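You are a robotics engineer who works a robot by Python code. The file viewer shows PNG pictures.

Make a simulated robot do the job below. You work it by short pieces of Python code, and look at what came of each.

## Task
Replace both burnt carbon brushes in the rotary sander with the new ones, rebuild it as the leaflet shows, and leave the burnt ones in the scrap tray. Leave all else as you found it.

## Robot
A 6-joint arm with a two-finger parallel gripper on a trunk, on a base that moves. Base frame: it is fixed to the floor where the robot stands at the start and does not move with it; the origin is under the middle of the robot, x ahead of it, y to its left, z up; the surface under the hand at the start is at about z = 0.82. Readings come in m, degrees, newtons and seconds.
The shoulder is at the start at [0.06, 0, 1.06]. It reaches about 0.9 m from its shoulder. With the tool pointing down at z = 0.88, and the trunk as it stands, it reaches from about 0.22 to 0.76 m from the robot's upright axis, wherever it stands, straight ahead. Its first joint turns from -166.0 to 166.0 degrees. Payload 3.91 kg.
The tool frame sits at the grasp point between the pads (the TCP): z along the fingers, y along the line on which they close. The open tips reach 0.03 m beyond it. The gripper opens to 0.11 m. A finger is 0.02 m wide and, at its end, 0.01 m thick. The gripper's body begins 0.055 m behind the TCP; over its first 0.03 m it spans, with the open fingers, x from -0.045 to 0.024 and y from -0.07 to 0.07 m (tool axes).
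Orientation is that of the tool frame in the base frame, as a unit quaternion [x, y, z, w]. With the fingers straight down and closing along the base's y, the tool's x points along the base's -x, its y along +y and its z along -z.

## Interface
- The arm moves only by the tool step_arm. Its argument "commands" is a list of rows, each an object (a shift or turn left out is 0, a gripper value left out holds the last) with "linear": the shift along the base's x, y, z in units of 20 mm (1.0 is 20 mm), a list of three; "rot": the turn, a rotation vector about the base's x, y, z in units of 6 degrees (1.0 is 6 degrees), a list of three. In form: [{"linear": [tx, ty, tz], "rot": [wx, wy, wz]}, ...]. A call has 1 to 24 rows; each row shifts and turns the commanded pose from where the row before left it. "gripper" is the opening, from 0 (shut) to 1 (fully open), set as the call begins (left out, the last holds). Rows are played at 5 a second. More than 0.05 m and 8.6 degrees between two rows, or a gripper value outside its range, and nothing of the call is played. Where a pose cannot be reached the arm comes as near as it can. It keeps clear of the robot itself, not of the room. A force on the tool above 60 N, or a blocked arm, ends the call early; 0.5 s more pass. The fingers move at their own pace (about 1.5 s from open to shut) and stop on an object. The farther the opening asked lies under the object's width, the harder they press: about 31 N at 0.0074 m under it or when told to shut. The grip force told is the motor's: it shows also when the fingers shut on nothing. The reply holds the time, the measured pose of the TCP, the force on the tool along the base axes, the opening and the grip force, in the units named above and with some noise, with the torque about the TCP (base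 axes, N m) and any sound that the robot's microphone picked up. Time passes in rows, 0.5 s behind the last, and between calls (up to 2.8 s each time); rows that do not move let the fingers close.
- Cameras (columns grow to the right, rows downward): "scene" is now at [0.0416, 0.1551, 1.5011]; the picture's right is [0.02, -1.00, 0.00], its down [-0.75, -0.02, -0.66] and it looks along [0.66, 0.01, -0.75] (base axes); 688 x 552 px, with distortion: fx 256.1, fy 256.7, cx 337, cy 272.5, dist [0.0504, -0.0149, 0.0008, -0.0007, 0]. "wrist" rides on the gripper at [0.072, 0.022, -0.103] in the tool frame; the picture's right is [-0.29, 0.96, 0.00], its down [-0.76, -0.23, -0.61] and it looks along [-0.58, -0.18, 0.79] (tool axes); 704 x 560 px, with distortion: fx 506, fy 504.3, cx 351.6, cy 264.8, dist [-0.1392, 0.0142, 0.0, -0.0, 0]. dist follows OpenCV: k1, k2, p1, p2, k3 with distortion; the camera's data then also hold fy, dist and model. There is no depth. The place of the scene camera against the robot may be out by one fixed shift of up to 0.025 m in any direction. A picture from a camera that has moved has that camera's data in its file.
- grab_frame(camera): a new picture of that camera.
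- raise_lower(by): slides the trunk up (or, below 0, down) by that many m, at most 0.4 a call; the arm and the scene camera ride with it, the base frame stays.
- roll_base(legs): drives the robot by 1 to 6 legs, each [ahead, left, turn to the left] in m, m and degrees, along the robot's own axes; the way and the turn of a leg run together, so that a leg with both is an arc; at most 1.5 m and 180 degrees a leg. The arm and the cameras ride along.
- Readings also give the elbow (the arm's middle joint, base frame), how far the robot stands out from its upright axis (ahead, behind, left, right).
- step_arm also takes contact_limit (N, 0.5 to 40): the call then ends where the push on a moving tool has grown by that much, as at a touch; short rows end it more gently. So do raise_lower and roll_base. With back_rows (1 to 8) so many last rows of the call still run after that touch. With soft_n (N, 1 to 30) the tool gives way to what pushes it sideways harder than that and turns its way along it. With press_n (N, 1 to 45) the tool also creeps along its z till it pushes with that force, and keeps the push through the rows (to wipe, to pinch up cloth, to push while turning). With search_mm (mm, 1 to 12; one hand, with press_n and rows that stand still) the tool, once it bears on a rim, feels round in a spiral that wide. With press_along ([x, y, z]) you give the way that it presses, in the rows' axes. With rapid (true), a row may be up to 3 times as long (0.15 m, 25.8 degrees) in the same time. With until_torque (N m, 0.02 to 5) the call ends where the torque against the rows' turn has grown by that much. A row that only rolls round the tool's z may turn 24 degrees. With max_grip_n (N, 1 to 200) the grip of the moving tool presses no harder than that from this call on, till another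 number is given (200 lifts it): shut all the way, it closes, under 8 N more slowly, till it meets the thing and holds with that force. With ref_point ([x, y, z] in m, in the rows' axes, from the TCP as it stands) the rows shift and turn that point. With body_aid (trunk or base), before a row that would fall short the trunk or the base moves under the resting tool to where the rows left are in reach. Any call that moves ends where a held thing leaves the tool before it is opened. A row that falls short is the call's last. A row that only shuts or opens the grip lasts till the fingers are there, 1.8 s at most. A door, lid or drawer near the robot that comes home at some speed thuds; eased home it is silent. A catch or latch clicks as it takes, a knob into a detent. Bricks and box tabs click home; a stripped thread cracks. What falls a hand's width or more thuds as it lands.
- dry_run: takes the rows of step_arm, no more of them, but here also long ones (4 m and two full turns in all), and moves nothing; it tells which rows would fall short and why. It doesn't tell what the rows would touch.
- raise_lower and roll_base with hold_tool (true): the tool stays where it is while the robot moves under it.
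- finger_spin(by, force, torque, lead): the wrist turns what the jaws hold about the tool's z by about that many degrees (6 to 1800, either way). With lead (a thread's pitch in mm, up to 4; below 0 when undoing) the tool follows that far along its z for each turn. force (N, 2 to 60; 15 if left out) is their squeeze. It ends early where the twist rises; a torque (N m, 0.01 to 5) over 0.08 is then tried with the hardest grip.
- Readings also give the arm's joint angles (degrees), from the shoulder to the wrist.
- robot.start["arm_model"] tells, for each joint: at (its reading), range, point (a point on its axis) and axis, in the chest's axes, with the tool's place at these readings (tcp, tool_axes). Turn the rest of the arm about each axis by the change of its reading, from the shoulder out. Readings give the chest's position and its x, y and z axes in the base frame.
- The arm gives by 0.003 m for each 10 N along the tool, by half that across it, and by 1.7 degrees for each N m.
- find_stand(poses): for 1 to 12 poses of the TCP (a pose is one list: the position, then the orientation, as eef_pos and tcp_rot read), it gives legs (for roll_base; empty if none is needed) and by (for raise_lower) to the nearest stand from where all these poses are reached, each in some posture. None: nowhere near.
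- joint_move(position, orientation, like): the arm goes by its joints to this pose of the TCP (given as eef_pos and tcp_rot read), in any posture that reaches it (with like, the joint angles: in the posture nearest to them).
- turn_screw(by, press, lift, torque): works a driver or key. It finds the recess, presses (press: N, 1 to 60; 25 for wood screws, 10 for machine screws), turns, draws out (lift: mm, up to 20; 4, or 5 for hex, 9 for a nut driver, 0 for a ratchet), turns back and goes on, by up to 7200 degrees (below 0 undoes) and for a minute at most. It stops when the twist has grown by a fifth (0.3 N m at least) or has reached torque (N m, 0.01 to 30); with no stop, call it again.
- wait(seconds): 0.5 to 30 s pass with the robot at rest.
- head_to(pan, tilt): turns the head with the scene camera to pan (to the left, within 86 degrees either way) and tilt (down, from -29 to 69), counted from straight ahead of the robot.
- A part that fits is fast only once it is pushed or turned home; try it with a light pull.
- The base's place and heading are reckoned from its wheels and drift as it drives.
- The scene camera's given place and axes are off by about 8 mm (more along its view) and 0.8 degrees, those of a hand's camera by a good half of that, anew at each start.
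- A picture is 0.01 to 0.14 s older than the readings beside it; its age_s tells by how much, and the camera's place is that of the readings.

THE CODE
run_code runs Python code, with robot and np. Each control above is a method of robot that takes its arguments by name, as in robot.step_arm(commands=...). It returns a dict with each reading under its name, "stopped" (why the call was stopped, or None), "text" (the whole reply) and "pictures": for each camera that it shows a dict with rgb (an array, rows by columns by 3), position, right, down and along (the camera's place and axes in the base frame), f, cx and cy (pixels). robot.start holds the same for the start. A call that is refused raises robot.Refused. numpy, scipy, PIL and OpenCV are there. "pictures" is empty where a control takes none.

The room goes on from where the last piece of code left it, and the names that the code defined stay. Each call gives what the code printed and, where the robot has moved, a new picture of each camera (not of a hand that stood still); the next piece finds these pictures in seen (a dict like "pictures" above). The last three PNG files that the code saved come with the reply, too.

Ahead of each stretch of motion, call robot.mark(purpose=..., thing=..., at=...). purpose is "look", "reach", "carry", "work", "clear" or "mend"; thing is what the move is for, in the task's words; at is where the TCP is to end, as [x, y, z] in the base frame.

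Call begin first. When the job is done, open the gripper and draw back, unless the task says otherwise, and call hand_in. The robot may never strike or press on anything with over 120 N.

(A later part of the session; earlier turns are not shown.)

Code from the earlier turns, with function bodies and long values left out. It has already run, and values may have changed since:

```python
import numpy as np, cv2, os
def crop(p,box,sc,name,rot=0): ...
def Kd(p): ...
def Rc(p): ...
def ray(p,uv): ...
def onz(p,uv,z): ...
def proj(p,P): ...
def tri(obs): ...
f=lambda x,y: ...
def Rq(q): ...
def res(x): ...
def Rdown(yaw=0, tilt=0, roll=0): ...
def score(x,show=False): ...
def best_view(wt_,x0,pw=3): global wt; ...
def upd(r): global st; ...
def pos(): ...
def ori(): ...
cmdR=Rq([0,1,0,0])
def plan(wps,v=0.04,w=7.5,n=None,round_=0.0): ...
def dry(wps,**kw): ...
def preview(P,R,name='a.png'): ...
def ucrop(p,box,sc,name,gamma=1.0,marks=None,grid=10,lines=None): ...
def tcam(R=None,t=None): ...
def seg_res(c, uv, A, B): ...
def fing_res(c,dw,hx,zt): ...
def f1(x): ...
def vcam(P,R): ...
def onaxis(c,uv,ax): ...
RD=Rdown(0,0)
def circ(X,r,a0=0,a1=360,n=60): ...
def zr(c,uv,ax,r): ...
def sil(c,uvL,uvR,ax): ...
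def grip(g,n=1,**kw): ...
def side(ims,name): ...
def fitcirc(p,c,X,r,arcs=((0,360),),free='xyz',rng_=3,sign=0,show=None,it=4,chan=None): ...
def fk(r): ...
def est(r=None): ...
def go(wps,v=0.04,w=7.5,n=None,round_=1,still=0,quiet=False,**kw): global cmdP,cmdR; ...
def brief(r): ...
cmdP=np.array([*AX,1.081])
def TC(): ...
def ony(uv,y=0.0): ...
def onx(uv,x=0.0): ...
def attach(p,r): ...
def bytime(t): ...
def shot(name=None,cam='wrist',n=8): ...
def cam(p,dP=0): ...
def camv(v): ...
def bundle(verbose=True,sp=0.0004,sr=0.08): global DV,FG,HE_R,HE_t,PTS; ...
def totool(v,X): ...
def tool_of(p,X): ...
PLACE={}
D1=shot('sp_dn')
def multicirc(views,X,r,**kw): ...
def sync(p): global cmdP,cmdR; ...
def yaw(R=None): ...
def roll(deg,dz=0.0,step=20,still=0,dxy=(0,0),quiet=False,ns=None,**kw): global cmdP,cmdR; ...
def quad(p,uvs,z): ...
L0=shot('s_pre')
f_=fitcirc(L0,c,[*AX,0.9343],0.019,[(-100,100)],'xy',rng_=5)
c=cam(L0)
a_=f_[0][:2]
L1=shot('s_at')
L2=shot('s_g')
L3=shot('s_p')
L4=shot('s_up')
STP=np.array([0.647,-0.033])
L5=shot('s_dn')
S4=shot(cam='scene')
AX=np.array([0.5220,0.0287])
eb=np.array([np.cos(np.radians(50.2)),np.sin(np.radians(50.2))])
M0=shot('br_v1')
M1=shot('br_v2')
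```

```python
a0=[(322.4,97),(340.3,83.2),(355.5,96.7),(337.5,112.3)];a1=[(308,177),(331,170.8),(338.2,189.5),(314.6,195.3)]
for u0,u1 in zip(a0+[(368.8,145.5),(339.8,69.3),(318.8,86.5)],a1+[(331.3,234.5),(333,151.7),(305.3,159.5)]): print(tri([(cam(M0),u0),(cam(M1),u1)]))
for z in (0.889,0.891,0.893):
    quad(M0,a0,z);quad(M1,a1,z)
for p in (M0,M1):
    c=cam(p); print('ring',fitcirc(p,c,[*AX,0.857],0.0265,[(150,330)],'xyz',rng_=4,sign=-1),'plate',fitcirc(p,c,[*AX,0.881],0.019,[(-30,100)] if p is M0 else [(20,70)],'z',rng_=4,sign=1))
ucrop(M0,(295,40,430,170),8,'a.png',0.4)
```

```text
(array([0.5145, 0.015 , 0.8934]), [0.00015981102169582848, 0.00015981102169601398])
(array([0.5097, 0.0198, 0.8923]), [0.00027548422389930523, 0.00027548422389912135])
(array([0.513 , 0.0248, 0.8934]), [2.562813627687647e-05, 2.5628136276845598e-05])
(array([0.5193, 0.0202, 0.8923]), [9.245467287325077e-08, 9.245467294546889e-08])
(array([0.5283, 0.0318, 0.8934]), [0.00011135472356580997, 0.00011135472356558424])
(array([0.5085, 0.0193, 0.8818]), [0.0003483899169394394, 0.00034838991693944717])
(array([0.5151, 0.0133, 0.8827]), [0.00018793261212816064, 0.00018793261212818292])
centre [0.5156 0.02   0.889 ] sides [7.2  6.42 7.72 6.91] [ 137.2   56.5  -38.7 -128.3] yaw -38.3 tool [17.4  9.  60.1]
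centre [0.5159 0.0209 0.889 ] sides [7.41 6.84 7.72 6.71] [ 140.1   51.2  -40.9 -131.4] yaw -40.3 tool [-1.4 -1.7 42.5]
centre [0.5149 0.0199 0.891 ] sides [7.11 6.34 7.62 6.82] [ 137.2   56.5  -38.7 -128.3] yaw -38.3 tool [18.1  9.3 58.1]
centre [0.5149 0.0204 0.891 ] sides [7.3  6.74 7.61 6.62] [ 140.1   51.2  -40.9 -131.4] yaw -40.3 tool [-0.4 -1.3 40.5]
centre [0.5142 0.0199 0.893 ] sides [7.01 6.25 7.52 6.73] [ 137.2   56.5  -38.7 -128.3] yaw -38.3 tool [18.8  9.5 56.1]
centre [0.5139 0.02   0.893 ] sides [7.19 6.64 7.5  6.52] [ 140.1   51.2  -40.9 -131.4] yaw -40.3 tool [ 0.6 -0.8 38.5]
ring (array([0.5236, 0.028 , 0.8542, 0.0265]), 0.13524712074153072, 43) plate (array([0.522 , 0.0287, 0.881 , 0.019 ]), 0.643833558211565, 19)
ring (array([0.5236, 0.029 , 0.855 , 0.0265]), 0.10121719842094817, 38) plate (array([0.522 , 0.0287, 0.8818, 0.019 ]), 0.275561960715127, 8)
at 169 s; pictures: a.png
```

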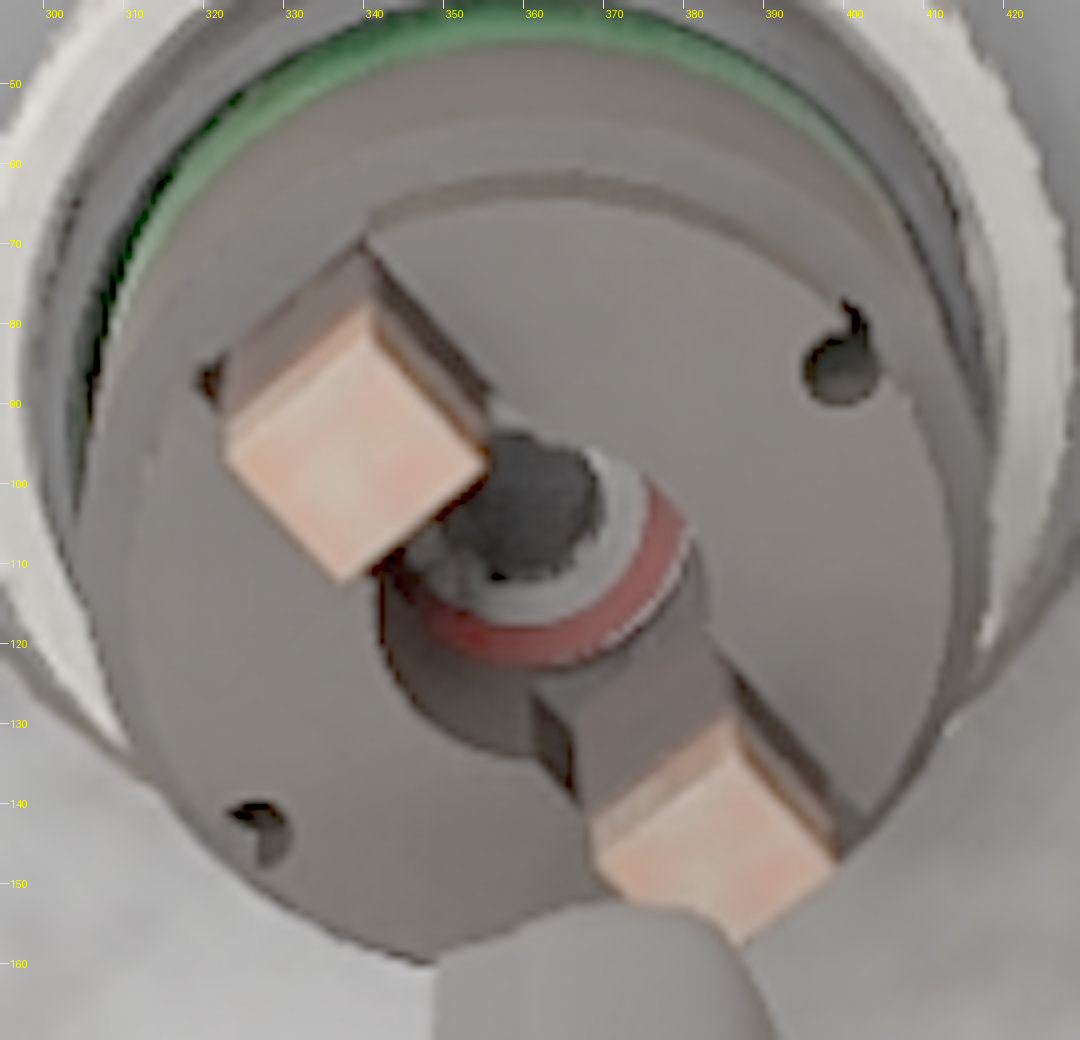

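```python
SL1=np.array([0.5140,0.0200]); RB=Rdown(50.0); sync(M1)
r=go([([*SL1,0.9165],RB)],n=4,contact_limit=3,still=1)
M2=shot('br1_at')
r=grip(0,2)
M3=shot('br1_g'); print(M3['estP'])
robot.mark(purpose='work',thing='burnt carbon brush: draw out',at=[*SL1,0.935])
r=go([(cmdP+[0,0,0.018],None)],n=8,contact_limit=14)
M4=shot('br1_up')
side([ucrop(p,(275,135,375,265),5.3,None,0.5) for p in (M2,M3,M4)],'a.png')
```

```text
t=170.6 F=[-0.3, -0.1, 0.0] T=[-0.01, -0.01, -0.01] w=0.0192 g=0.1 chest=1.0608  
   cmd [0.514  0.02   0.9165] est-cmd mm [0.8 0.3 0. ] deg [-0.05  0.1   0.41]
t=171.6 F=[0.4, -0.3, -0.3] T=[0.02, -0.01, 0.04] w=0.0073 g=30.7 chest=1.0608 {'mean force': [0.05, -0.11, 0.1]} 
[0.5147 0.0202 0.9167]
t=173.7 F=[0.7, 0.5, -0.5] T=[-0.02, -0.03, -0.03] w=0.0073 g=30.8 chest=1.0608  
   cmd [0.514  0.02   0.9345] est-cmd mm [0.8 0.3 0.4] deg [-0.16 -0.2   0.31]
at 174 s; pictures: scene, wrist, a.png
```

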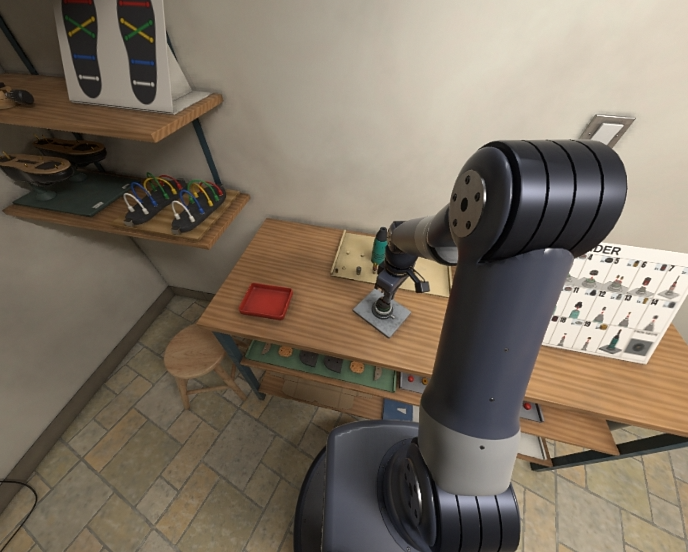

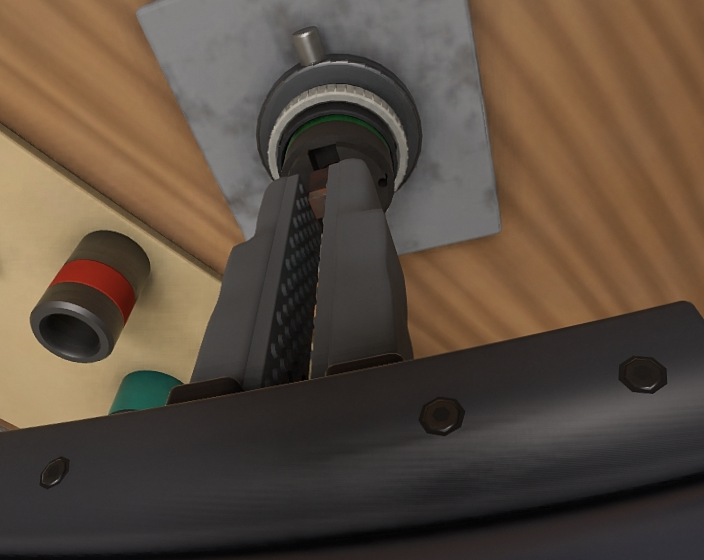

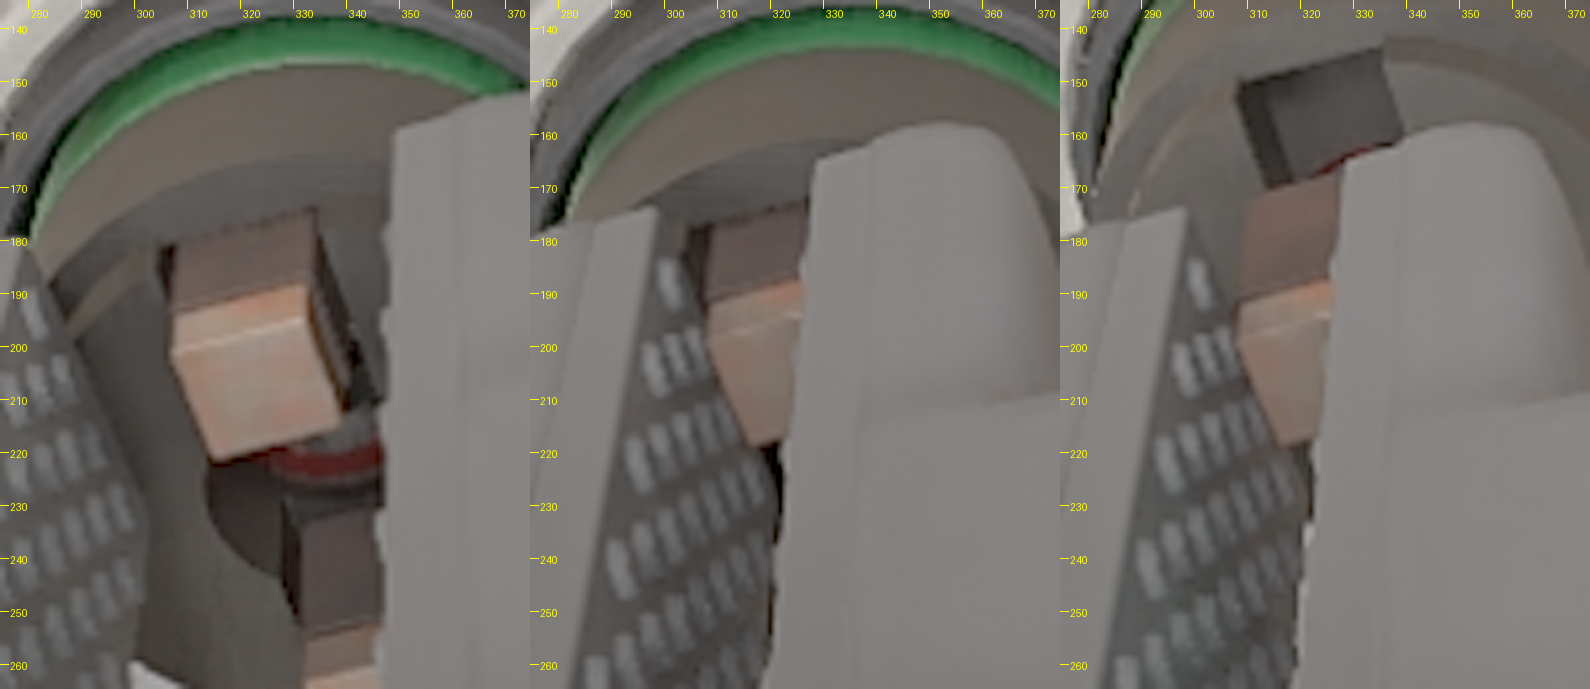

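```python
S5=shot(cam='scene')
T=np.array([onz(S5,uv,0.838) for uv in [(238.5,314.5),(248.5,283.5),(292.5,287.5),(284.5,319.5)]]); print(T,T.mean(0))
print('check plate by scene',onz(S5,(353.7,310),0.833),onz(S5,(411,312),0.833))
TR=T.mean(0)[:2]
TP1=TR+np.array([0.0,-0.018])
robot.mark(purpose='carry',thing='burnt carbon brush, to the scrap tray',at=[*TP1,0.862])
r=go([([0.518,0.08,0.945],None),([TP1[0]-0.004,0.30,0.925],None),([*TP1,0.89],RB)],v=0.045)
N0=shot('tray1')
```

```text
[[0.4875 0.4582 0.838 ]
 [0.6054 0.4583 0.838 ]
 [0.5918 0.3119 0.838 ]
 [0.4728 0.319  0.838 ]] [0.5394 0.3869 0.838 ]
check plate by scene [0.5131 0.1138 0.833 ] [ 0.5105 -0.06    0.833 ]
t=176.4 F=[-0.3, -0.1, 0.1] T=[0.01, -0.02, -0.03] w=0.0073 g=31.0 chest=1.0604  
   cmd [0.5394 0.3689 0.89  ] est-cmd mm [-1.1  0.7 -0.6] deg [-0.16 -0.2   0.16]
at 176 s; pictures: scene, wrist
```

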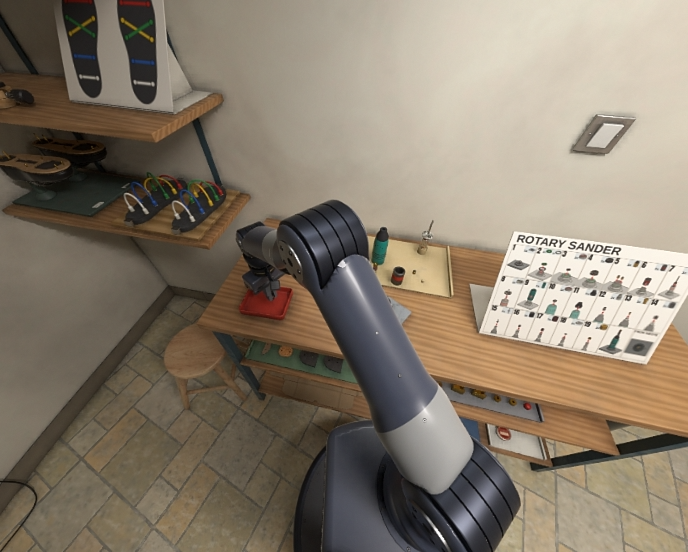

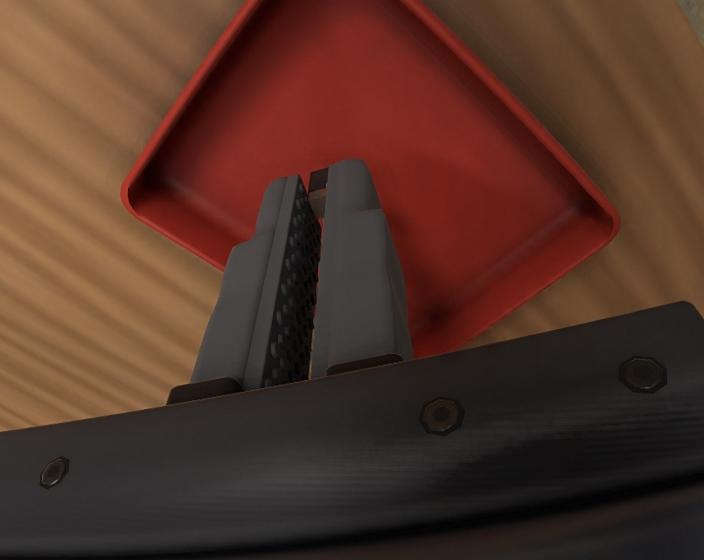

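```python
r=go([([*TP1,0.875],None)],v=0.01)
r=go([([*TP1,0.859],None)],n=10,contact_limit=2)
TRZ=cmdP[2]
robot.mark(purpose='clear',thing='burnt carbon brush in the scrap tray',at=[*TP1,0.895])
r=grip(0.15,2)
r=go([(cmdP+[0,0,0.028],None)],v=0.015)
N1=shot('tray1_left')
c=camv('D1'); b1=PTS['b1']
rim=[onz(c,uv,0.829) for uv in [(626.5,100),(611,177),(590,280)]]; top=[onz(c,uv,0.841) for uv in [(653,83),(627,200),(604,305)]]
nrm=np.array([0.19,0.982,0])
print([round((X-b1)@nrm*1e3,1) for X in rim],[round((X-b1)@nrm*1e3,1) for X in top])
ucrop(D1,(540,50,704,260),4,'a.png',0.8,marks=[(626.5,100),(611,177),(653,83),(627,200)])
ucrop(N1,(270,110,390,230),4,'b.png',0.7)
```

```text
t=177.2 F=[-0.4, 0.0, 0.3] T=[0.02, 0.0, -0.02] w=0.0073 g=30.6 chest=1.0604  
   cmd [0.5394 0.3689 0.875 ] est-cmd mm [-0.4 -0.4  0.5] deg [-0.16 -0.2   0.16]
t=179.4 F=[-0.3, 0.1, 0.5] T=[0.04, -0.01, -0.01] w=0.0073 g=30.5 chest=1.0604  STOP: stopped in row 8: the force on the tool changed by as much as was asked; the commanded pose now lies on the row's line, as far along as the tool got
   cmd [0.5394 0.3689 0.8654] est-cmd mm [-0.7 -0.6  0. ] deg [-0.16 -0.2   0.16]
t=180.1 F=[0.1, 0.2, 0.3] T=[0.01, 0.02, -0.02] w=0.016 g=0.0 chest=1.0604 {'mean force': [0.1, -0.33, -0.08]} 
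t=181.0 F=[-0.1, 0.0, 0.0] T=[-0.02, 0.02, -0.02] w=0.016 g=0.1 chest=1.0604  
   cmd [0.5394 0.3689 0.8934] est-cmd mm [-1.1 -0.9 -0.4] deg [-0.16 -0.2   0.16]
[np.float64(11.9), np.float64(11.8), np.float64(12.5)] [np.float64(12.1), np.float64(12.0), np.float64(13.4)]
at 181 s; pictures: scene, wrist, a.png, b.png
```

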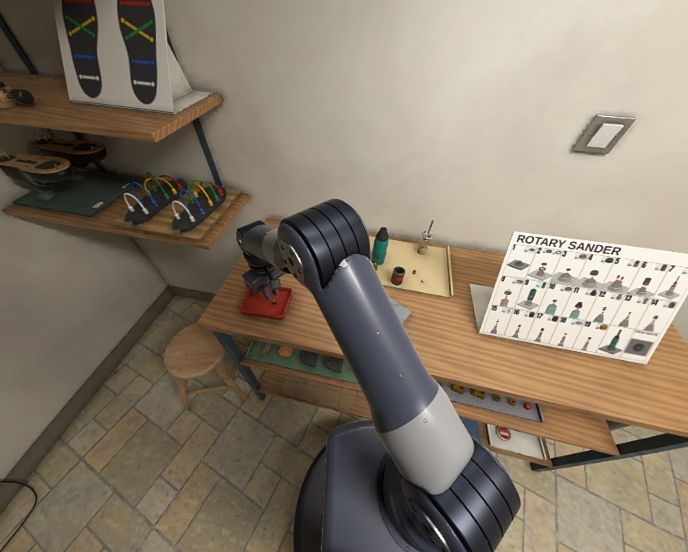

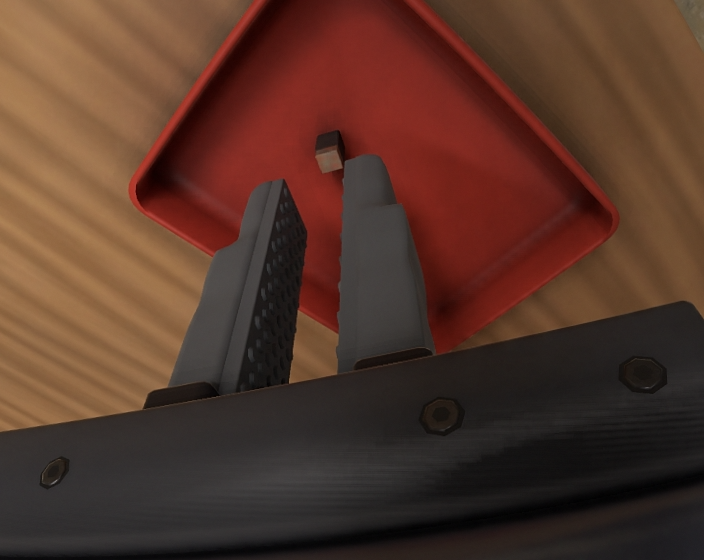

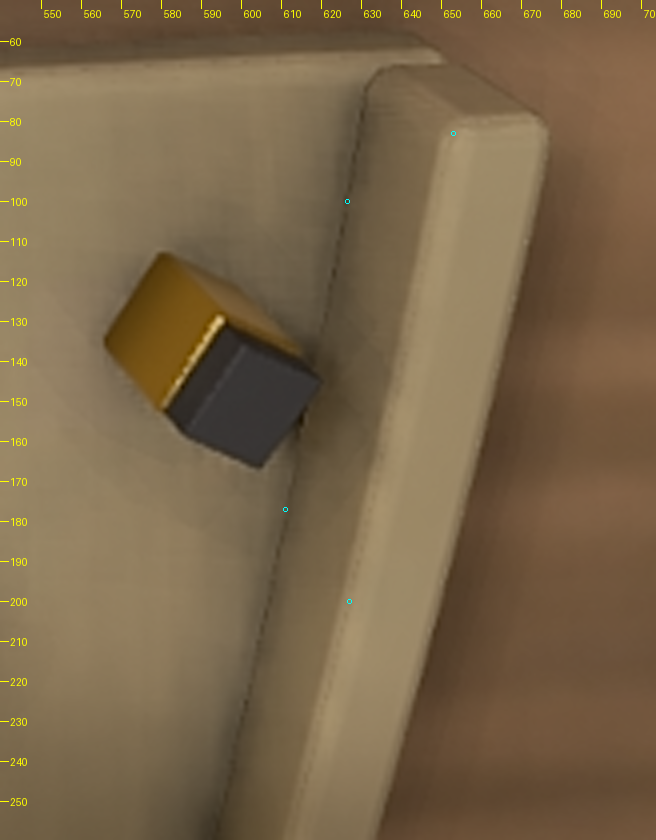

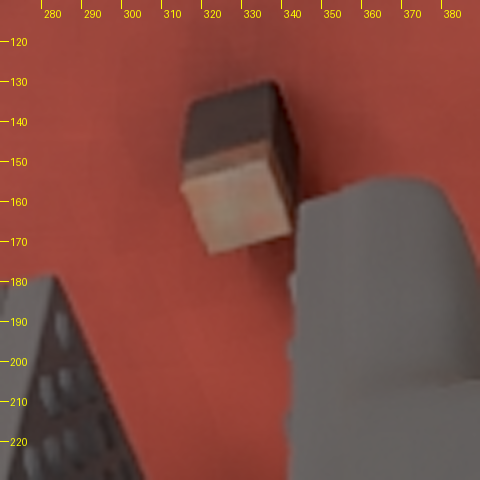

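```python
def ev_(deg): return np.array([np.cos(np.radians(deg)),np.sin(np.radians(deg))])
P=np.r_[b1[:2]-0.0063*ev_(53),0.885]
robot.mark(purpose='reach',thing='new carbon brush',at=[P[0],P[1],0.867])
r=go([([0.575,0.32,0.91],Rdown(51)),([0.66,0.19,0.905],Rdown(53)),(P,Rdown(53))],v=0.04,gripper=0.117,still=2)
O0=shot('b1_pre')
ucrop(O0,(280,130,390,250),8,'a.png',0.7)
```

```text
t=183.5 F=[-0.3, -0.1, -0.1] T=[0.01, -0.04, 0.01] w=0.013 g=0.0 chest=1.058 {'mean force': [-0.11, -0.13, 0.29]} 
   cmd [0.6745 0.1685 0.885 ] est-cmd mm [ 0.2 -0.1 -1.5] deg [ 0.1  -0.21 -0.02]
at 184 s; pictures: scene, wrist, a.png
```

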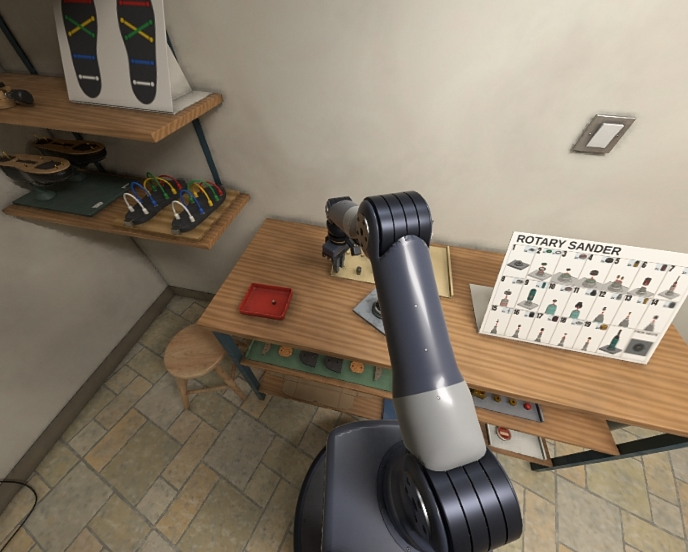

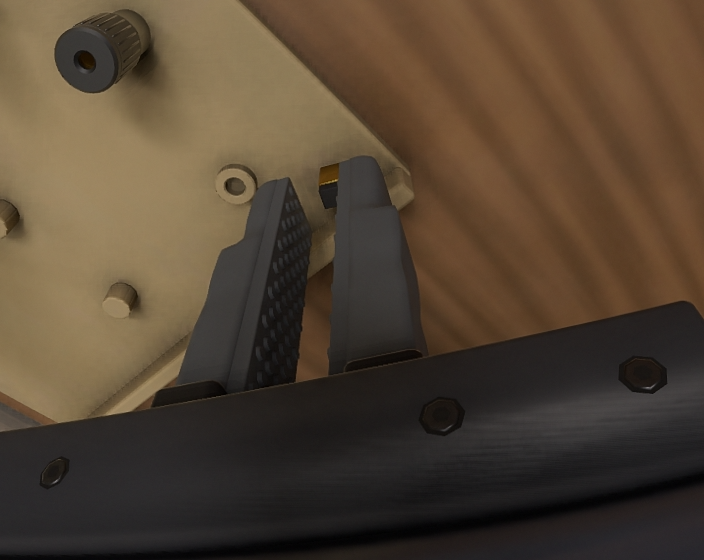

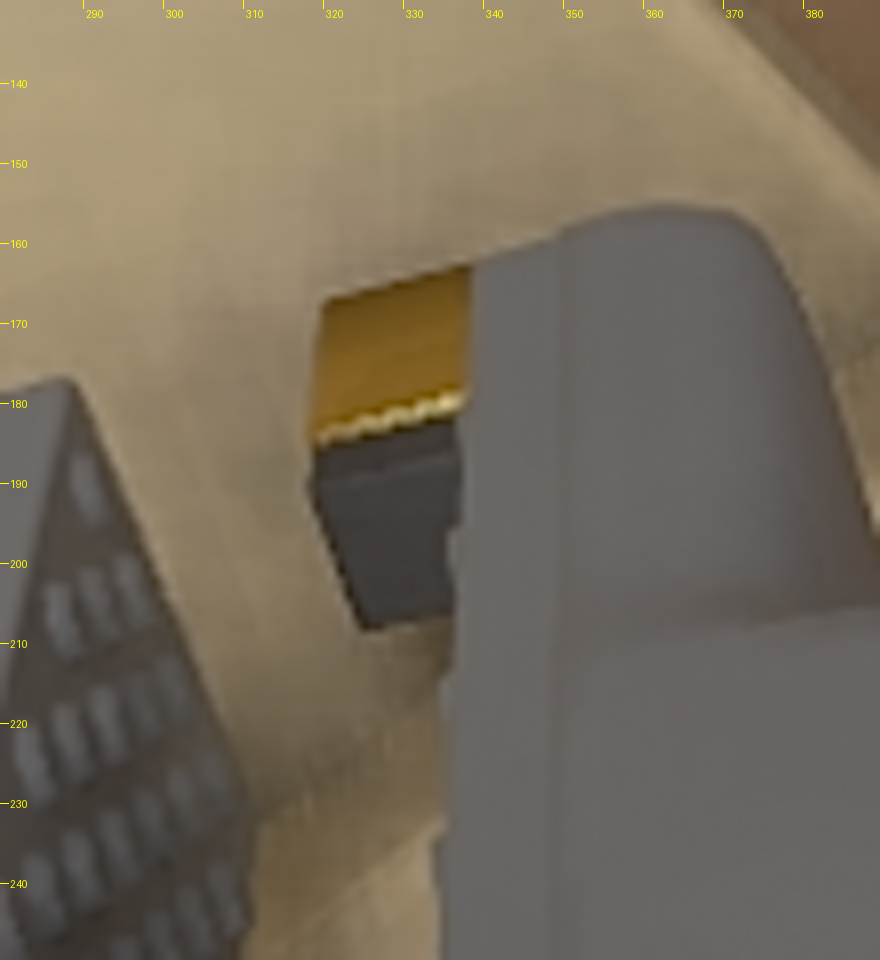

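```python
c=cam(O0)
A_,B_,C_,D_=[onz(c,uv,z) for uv,z in [((318.2,191),0.8441),((324.8,208.7),0.8441),((319.8,167.2),0.829),((338.3,162.4),0.829)]]
for X in (A_,B_,C_,D_): print((tool_of(O0,X)*1e3).round(2))
print(np.degrees(np.arctan2(*(D_-C_)[[1,0]]))-90,np.degrees(np.arctan2(*(B_-A_)[[1,0]])))
ctr=(A_+B_)[:2]/2+0.0036*ev_(143); print(ctr,b1,(tool_of(O0,[*ctr,0.844])*1e3).round(2))
sync(O0); P=np.r_[ctr-0.0063*ev_(53),0.8675]
r=go([(P,Rdown(53))],n=5,contact_limit=2.5,still=1)
O1=shot('b1_at'); print(O1['estP'])
ucrop(O1,(280,150,390,270),6,'a.png',0.7)
```

```text
[-2.05 -3.31 39.64]
[-8.68 -3.42 39.66]
[-1.57 -3.51 54.74]
[-1.66  2.85 54.73]
52.09230250396277 52.011742280532644
[0.6779 0.1733] [0.6783 0.1736 0.8441] [-5.36  0.23 39.74]
t=185.2 F=[-0.2, -0.5, 0.4] T=[0.05, 0.0, 0.01] w=0.013 g=0.1 chest=1.058  
   cmd [0.6741 0.1683 0.8675] est-cmd mm [-0.3 -1.  -0.7] deg [ 0.1  -0.21 -0.02]
[0.674  0.1676 0.8669]
at 185 s; pictures: scene, wrist, a.png
```

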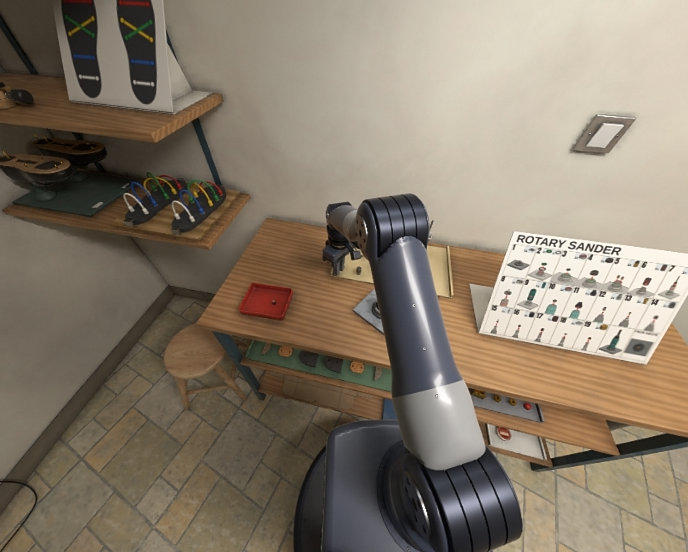

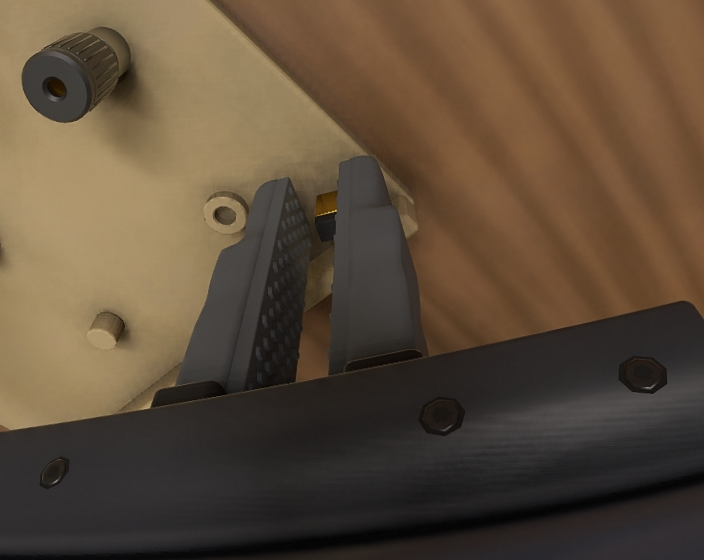

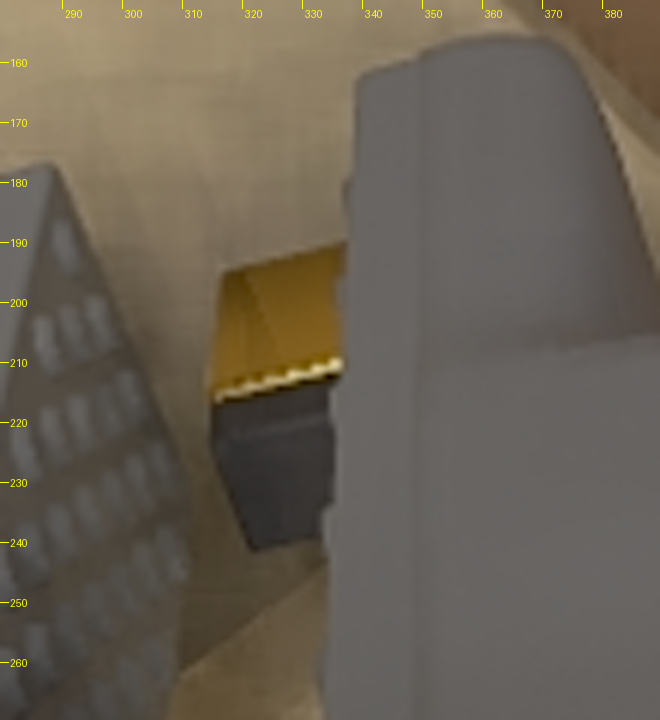

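```python
r=grip(0,2)
O2=shot('b1_g')
c=cam(M4)
for z in (0.881,0.8835):
    print([ (onz(c,uv,z)[:2]).round(4) for uv in [(307.5,151),(336,143),(313.5,170.5),(339.8,161)]])
OFF1=0.0061
P=np.r_[SL1-OFF1*ev_(50),0.930]
robot.mark(purpose='carry',thing='new carbon brush, into the near slot',at=[P[0],P[1],0.916])
r=go([(cmdP+[-0.001,-0.002,0.022],None),([0.63,0.135,0.925],Rdown(52.5)),([0.545,0.05,0.945],Rdown(50.5)),(P+[0.002,0.002,0.008],RB),(P,RB)],v=0.03,still=2)
O3=shot('b1_hov')
side([ucrop(O2,(285,150,365,255),7,None,0.6),ucrop(O3,(285,135,365,240),7,None,0.45)],'a.png')
```

```text
t=185.9 F=[-1.3, -0.1, 0.6] T=[0.01, 0.02, -0.03] w=0.0068 g=31.3 chest=1.058 {'mean force': [0.36, 0.16, 0.34]} 
[array([0.5154, 0.0128]), array([0.508, 0.019]), array([0.5204, 0.018 ]), array([0.5127, 0.0234])]
[array([0.5142, 0.0124]), array([0.507 , 0.0184]), array([0.5191, 0.0175]), array([0.5116, 0.0228])]
t=189.2 F=[0.5, 0.2, -0.2] T=[0.01, 0.0, 0.02] w=0.0068 g=31.5 chest=1.058 {'mean force': [0.13, 0.43, -0.06]} 
   cmd [0.5101 0.0153 0.93  ] est-cmd mm [ 0.1 -0.5  0.2] deg [-0.06 -0.15  0.21]
at 189 s; pictures: scene, wrist, a.png
```

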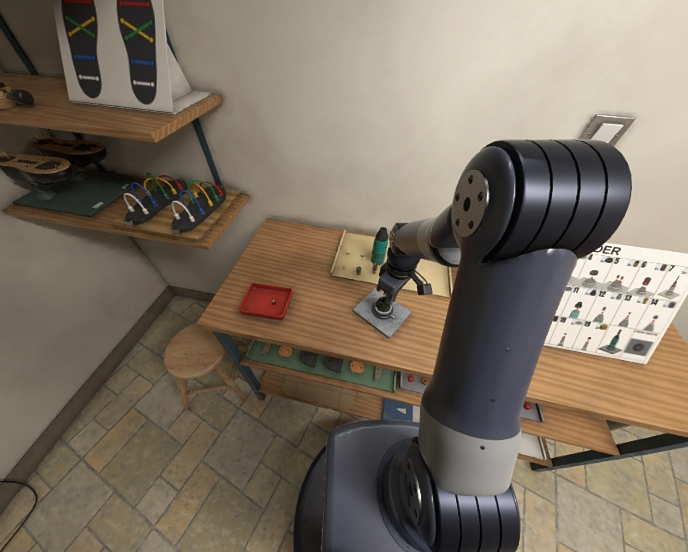

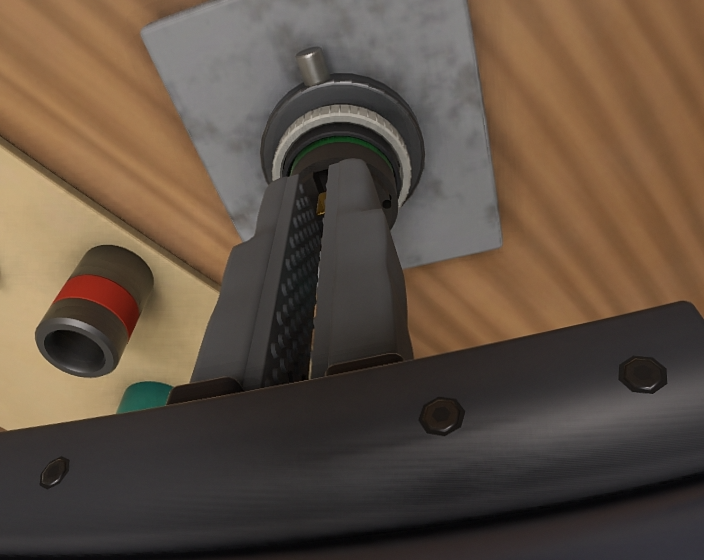

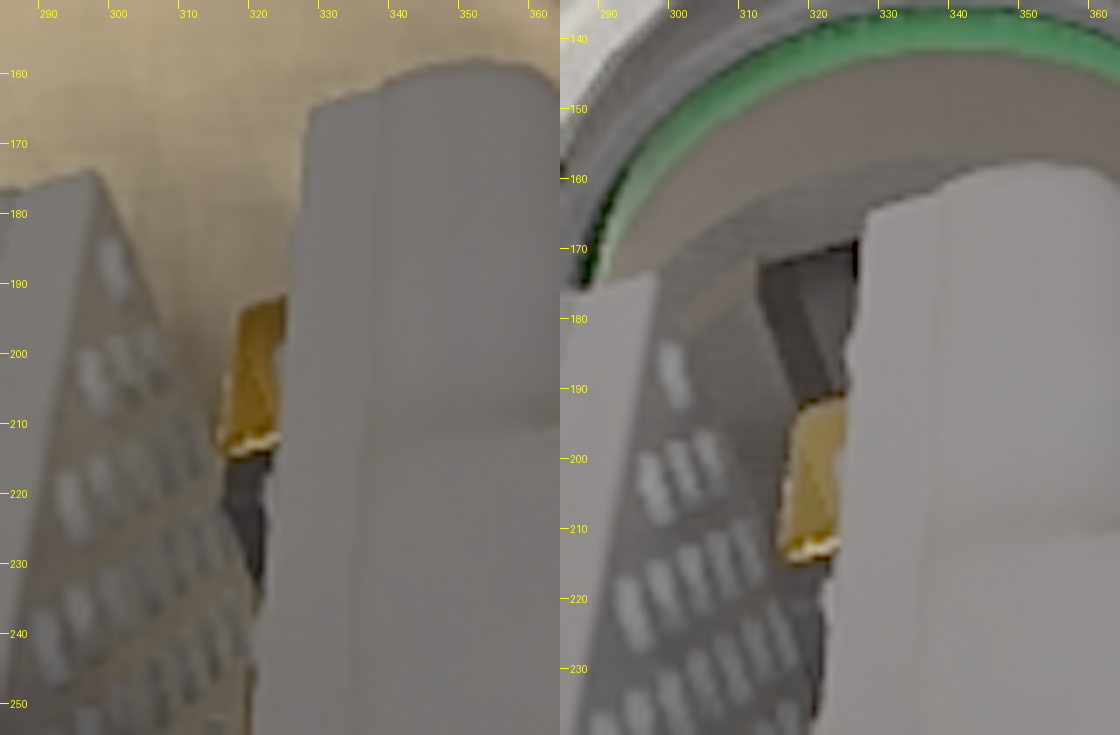

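```python
def ontz(uv,z):
    o,v=ray(TC(),uv); return o+v*(z-o[2])/v[2]
print('new brush corner (tool)',(ontz((317.8,193),0.0379)*1e3).round(2),'at pick',(ontz((316.4,195.1),0.0379)*1e3).round(2),(ontz((318.7,193.5),0.0379)*1e3).round(2))
for nm,p,uv in [('hov',O3,(312.4,172.0)),('M4',M4,(307.7,151)),('M2',M2,(304.0,181.0)),('M1',M1,(305.3,159.3))]:
    X=onz(cam(p),uv,0.8815); print(nm,'slot corner',X,(tool_of(p,X)*1e3).round(2))
X=onz(cam(M2),(307.2,179.8),0.8815); print('old brush corner at plate level M2',(tool_of(M2,X)*1e3).round(2))
quad(M2,[(306.8,201),(332.3,194.3),(339.5,215),(314.5,222.3)],0.893)
print('old brush in hand',(ontz((310.5,172.5),0.0387)*1e3).round(2))
side([ucrop(M2,(298,168,345,205),16,None,0.4),ucrop(M4,(300,137,347,174),16,None,0.4)],'a.png')
```

```text
new brush corner (tool) [-1.77 -3.24 37.9 ] at pick [-2.34 -3.88 37.9 ] [-2.01 -3.03 37.9 ]
hov slot corner [0.5141 0.0118 0.8815] [ 0.19 -5.07 48.99]
M4 slot corner [0.5151 0.0128 0.8815] [ 5.75 -5.01 53.24]
M2 slot corner [0.5154 0.0129 0.8815] [ 4.76 -5.05 34.96]
M1 slot corner [0.5154 0.0136 0.8815] [ 4.62 -5.96 50.01]
old brush corner at plate level M2 [ 4.86 -4.02 34.96]
centre [0.514  0.0193 0.893 ] sides [7.31 6.87 7.46 7.17] [ 140.1   49.1  -37.6 -132. ] yaw -40.1 tool [ 0.8  0.1 23.5]
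old brush in hand [ 5.06 -3.21 38.7 ]
at 189 s; pictures: a.png
```

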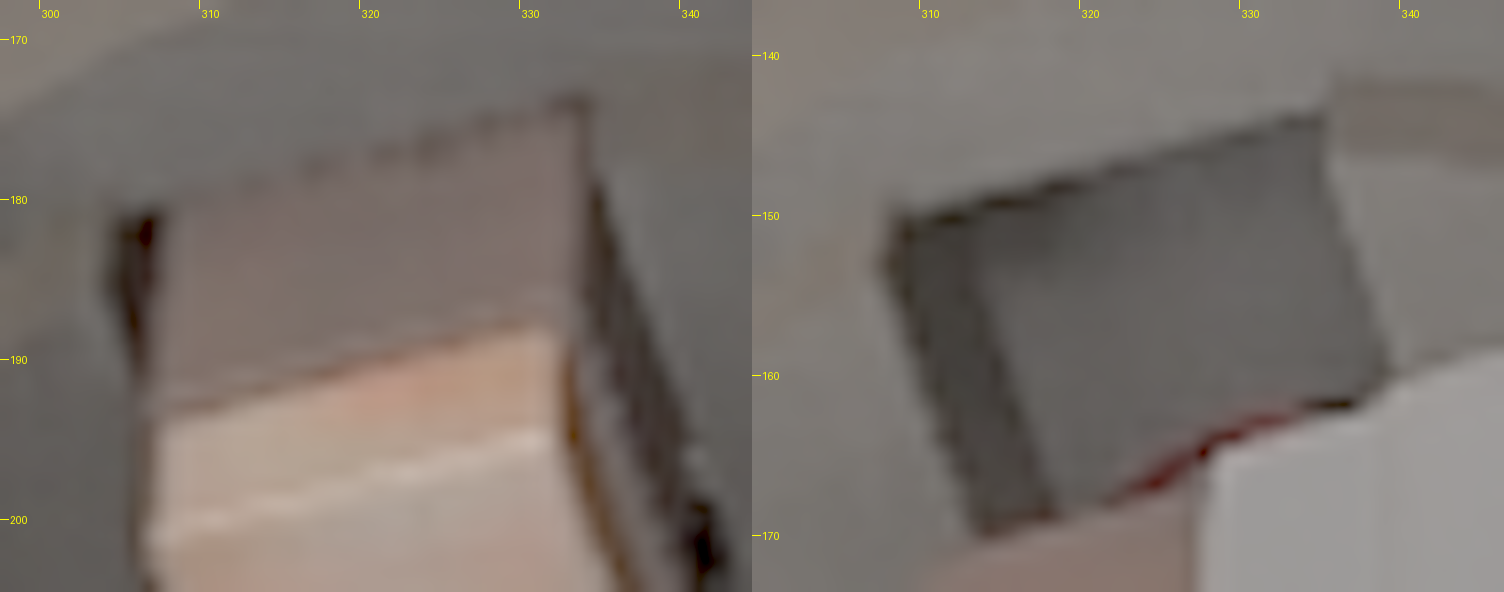

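```python
def tshift(dx,dy,dz=0):
    v=cmdR@np.array([dx,dy,0.]); return cmdP+np.array([v[0],v[1],dz])
r=go([(tshift(0.0013,-0.0010,-0.006),None)],n=3,contact_limit=2,still=2)
O4=shot('b1_hov2')
ucrop(O4,(290,150,350,225),12,'a.png',0.45)
print(O4['estP'],proj(cam(O4),[0.5141,0.0118,0.8815]))
```

```text
t=190.3 F=[-0.4, -0.6, -0.2] T=[-0.01, 0.01, 0.01] w=0.0068 g=31.6 chest=1.058 {'mean force': [-0.25, -0.02, 0.02]} 
   cmd [0.51   0.0137 0.924 ] est-cmd mm [ 0.   0.1 -0.6] deg [-0.06 -0.15  0.21]
[0.51   0.0138 0.9239] [314.5274 184.7127]
at 190 s; pictures: scene, wrist, a.png
```

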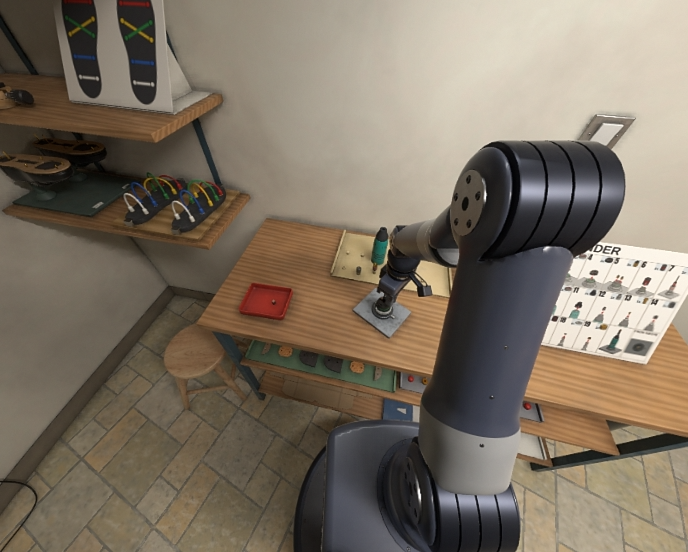

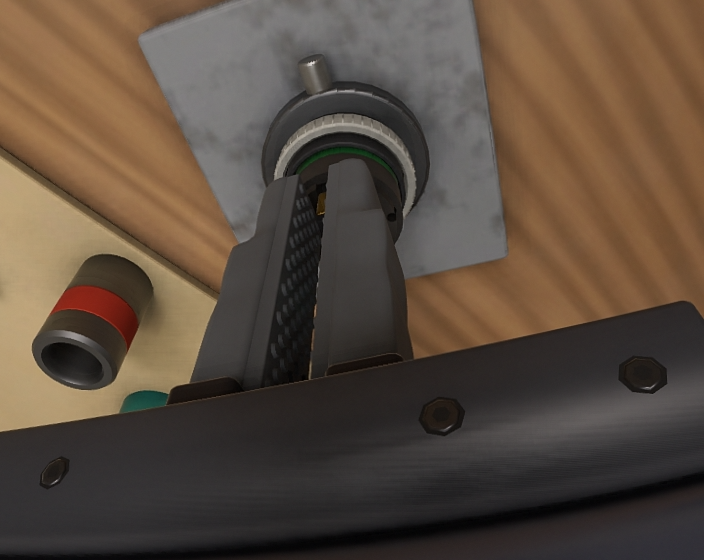

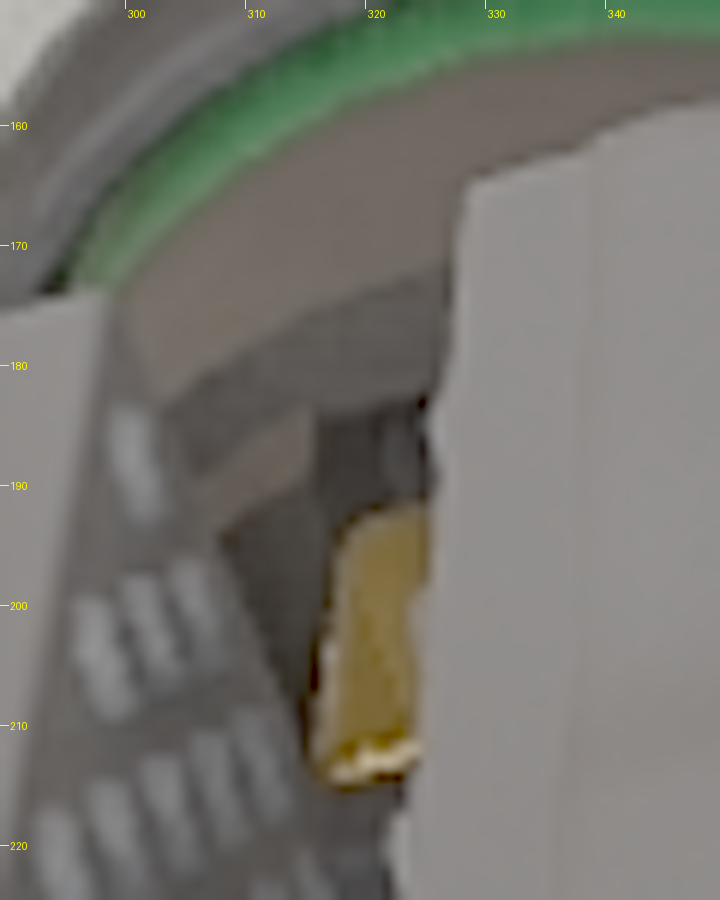

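```python
X=onz(cam(O4),(315.7,184.6),0.8815); print((tool_of(O4,X)*1e3).round(2))
r=go([(cmdP+[0,0,-0.011],None)],n=11,contact_limit=2.5)
O5=shot('b1_in'); print(O5['estP'])
side([ucrop(M3,(290,150,350,225),10,None,0.45),ucrop(O5,(290,160,350,235),10,None,0.45)],'a.png')
```

```text
[-1.14 -3.99 42.44]
t=193.1 F=[0.1, -0.1, 0.6] T=[0.02, -0.01, -0.02] w=0.0068 g=31.1 chest=1.058  STOP: stopped in row 11: the force on the tool changed by as much as was asked; the commanded pose now lies on the row's line, as far along as the tool got
   cmd [0.51   0.0137 0.9142] est-cmd mm [ 1.1 -0.1 -0. ] deg [ 0.05 -0.1   0.21]
[0.5112 0.0137 0.9146]
at 193 s; pictures: scene, wrist, a.png
```

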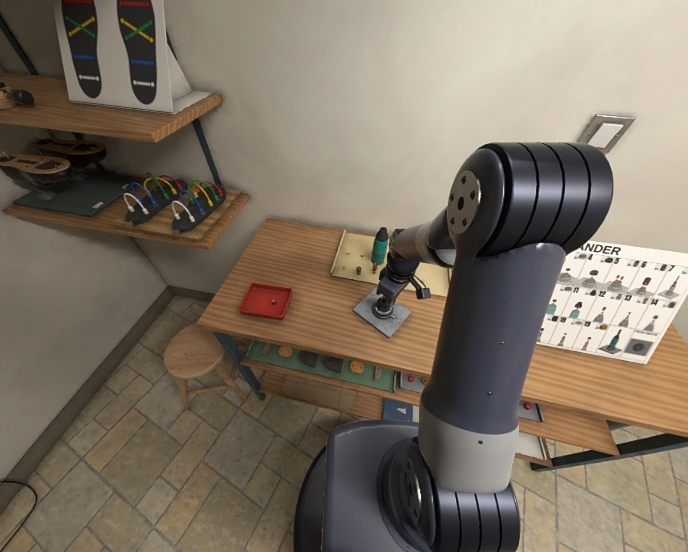

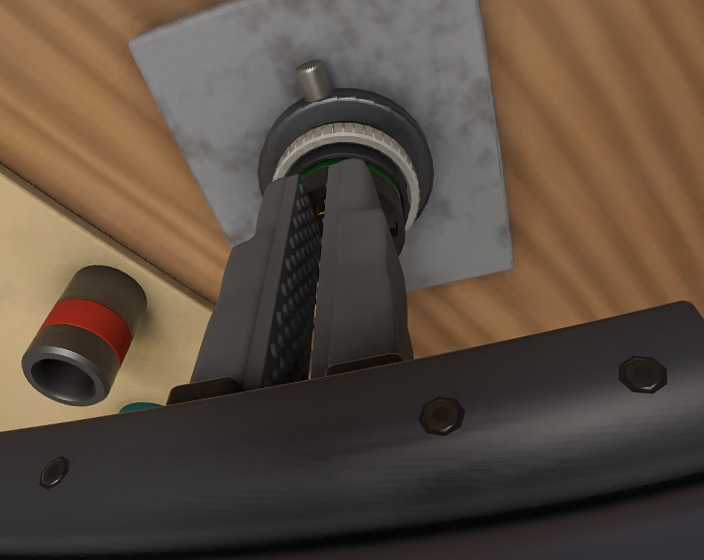

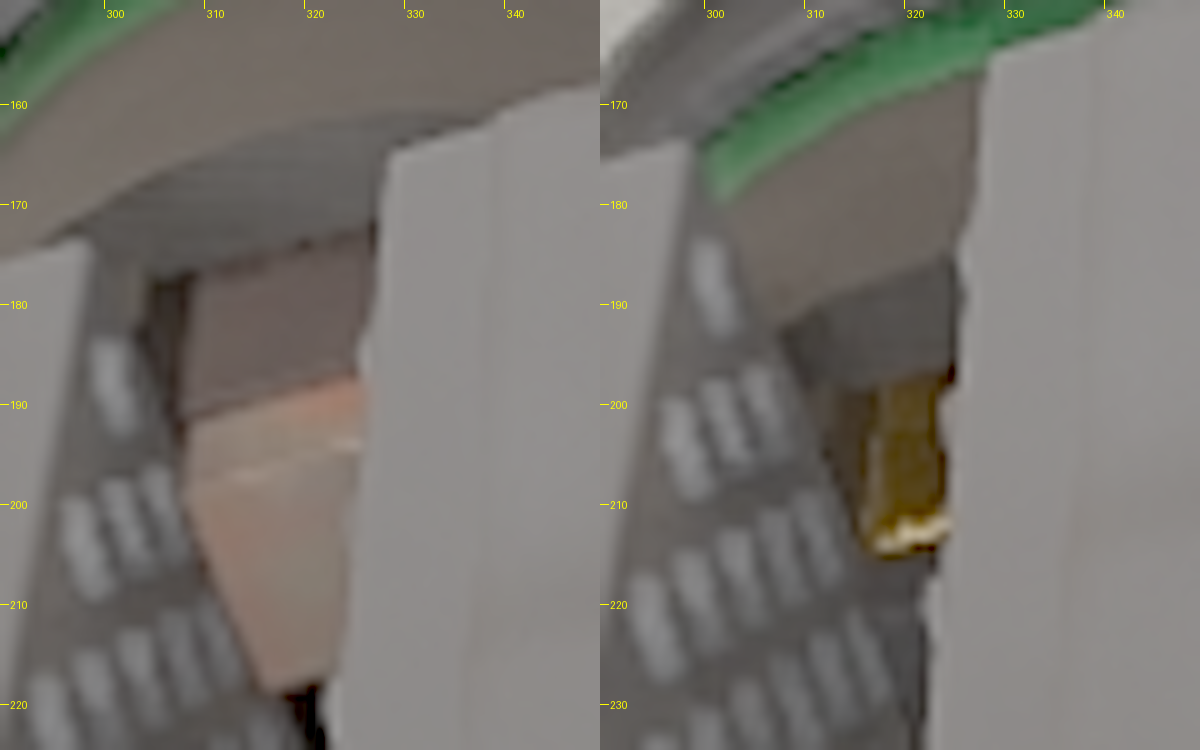

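```python
robot.mark(purpose='clear',thing='new carbon brush in the near slot',at=[0.511,0.014,0.932])
r=grip(0.17,2)
r=go([(cmdP+[0,0,0.019],None)],v=0.012)
O6=shot('b1_left')
SL2=np.array([0.5277,0.0362])
robot.mark(purpose='reach',thing='second burnt carbon brush',at=[*SL2,0.9165])
r=go([([*SL2,0.932],RB)],v=0.014,still=1)
O7=shot('br2_pre')
side([ucrop(O6,(290,135,375,260),7,None,0.45),ucrop(O7,(275,85,360,210),7,None,0.45)],'a.png')
```

```text
t=193.9 F=[0.0, 0.1, 0.5] T=[0.0, 0.0, -0.04] w=0.0193 g=0.0 chest=1.058 {'mean force': [0.01, 0.0, 0.07]} 
t=194.6 F=[-1.2, -0.3, 0.6] T=[-0.02, 0.01, 0.0] w=0.0193 g=0.0 chest=1.0592  
   cmd [0.51   0.0137 0.9332] est-cmd mm [-0.1  0.2  0.8] deg [ 0.05 -0.1   0.21]
t=195.7 F=[0.4, 0.2, -0.5] T=[-0.01, 0.0, -0.02] w=0.0193 g=0.1 chest=1.0591  
   cmd [0.5277 0.0362 0.932 ] est-cmd mm [0.1 0.7 0.2] deg [-0.21 -0.1   0.41]
at 196 s; pictures: scene, wrist, a.png
```

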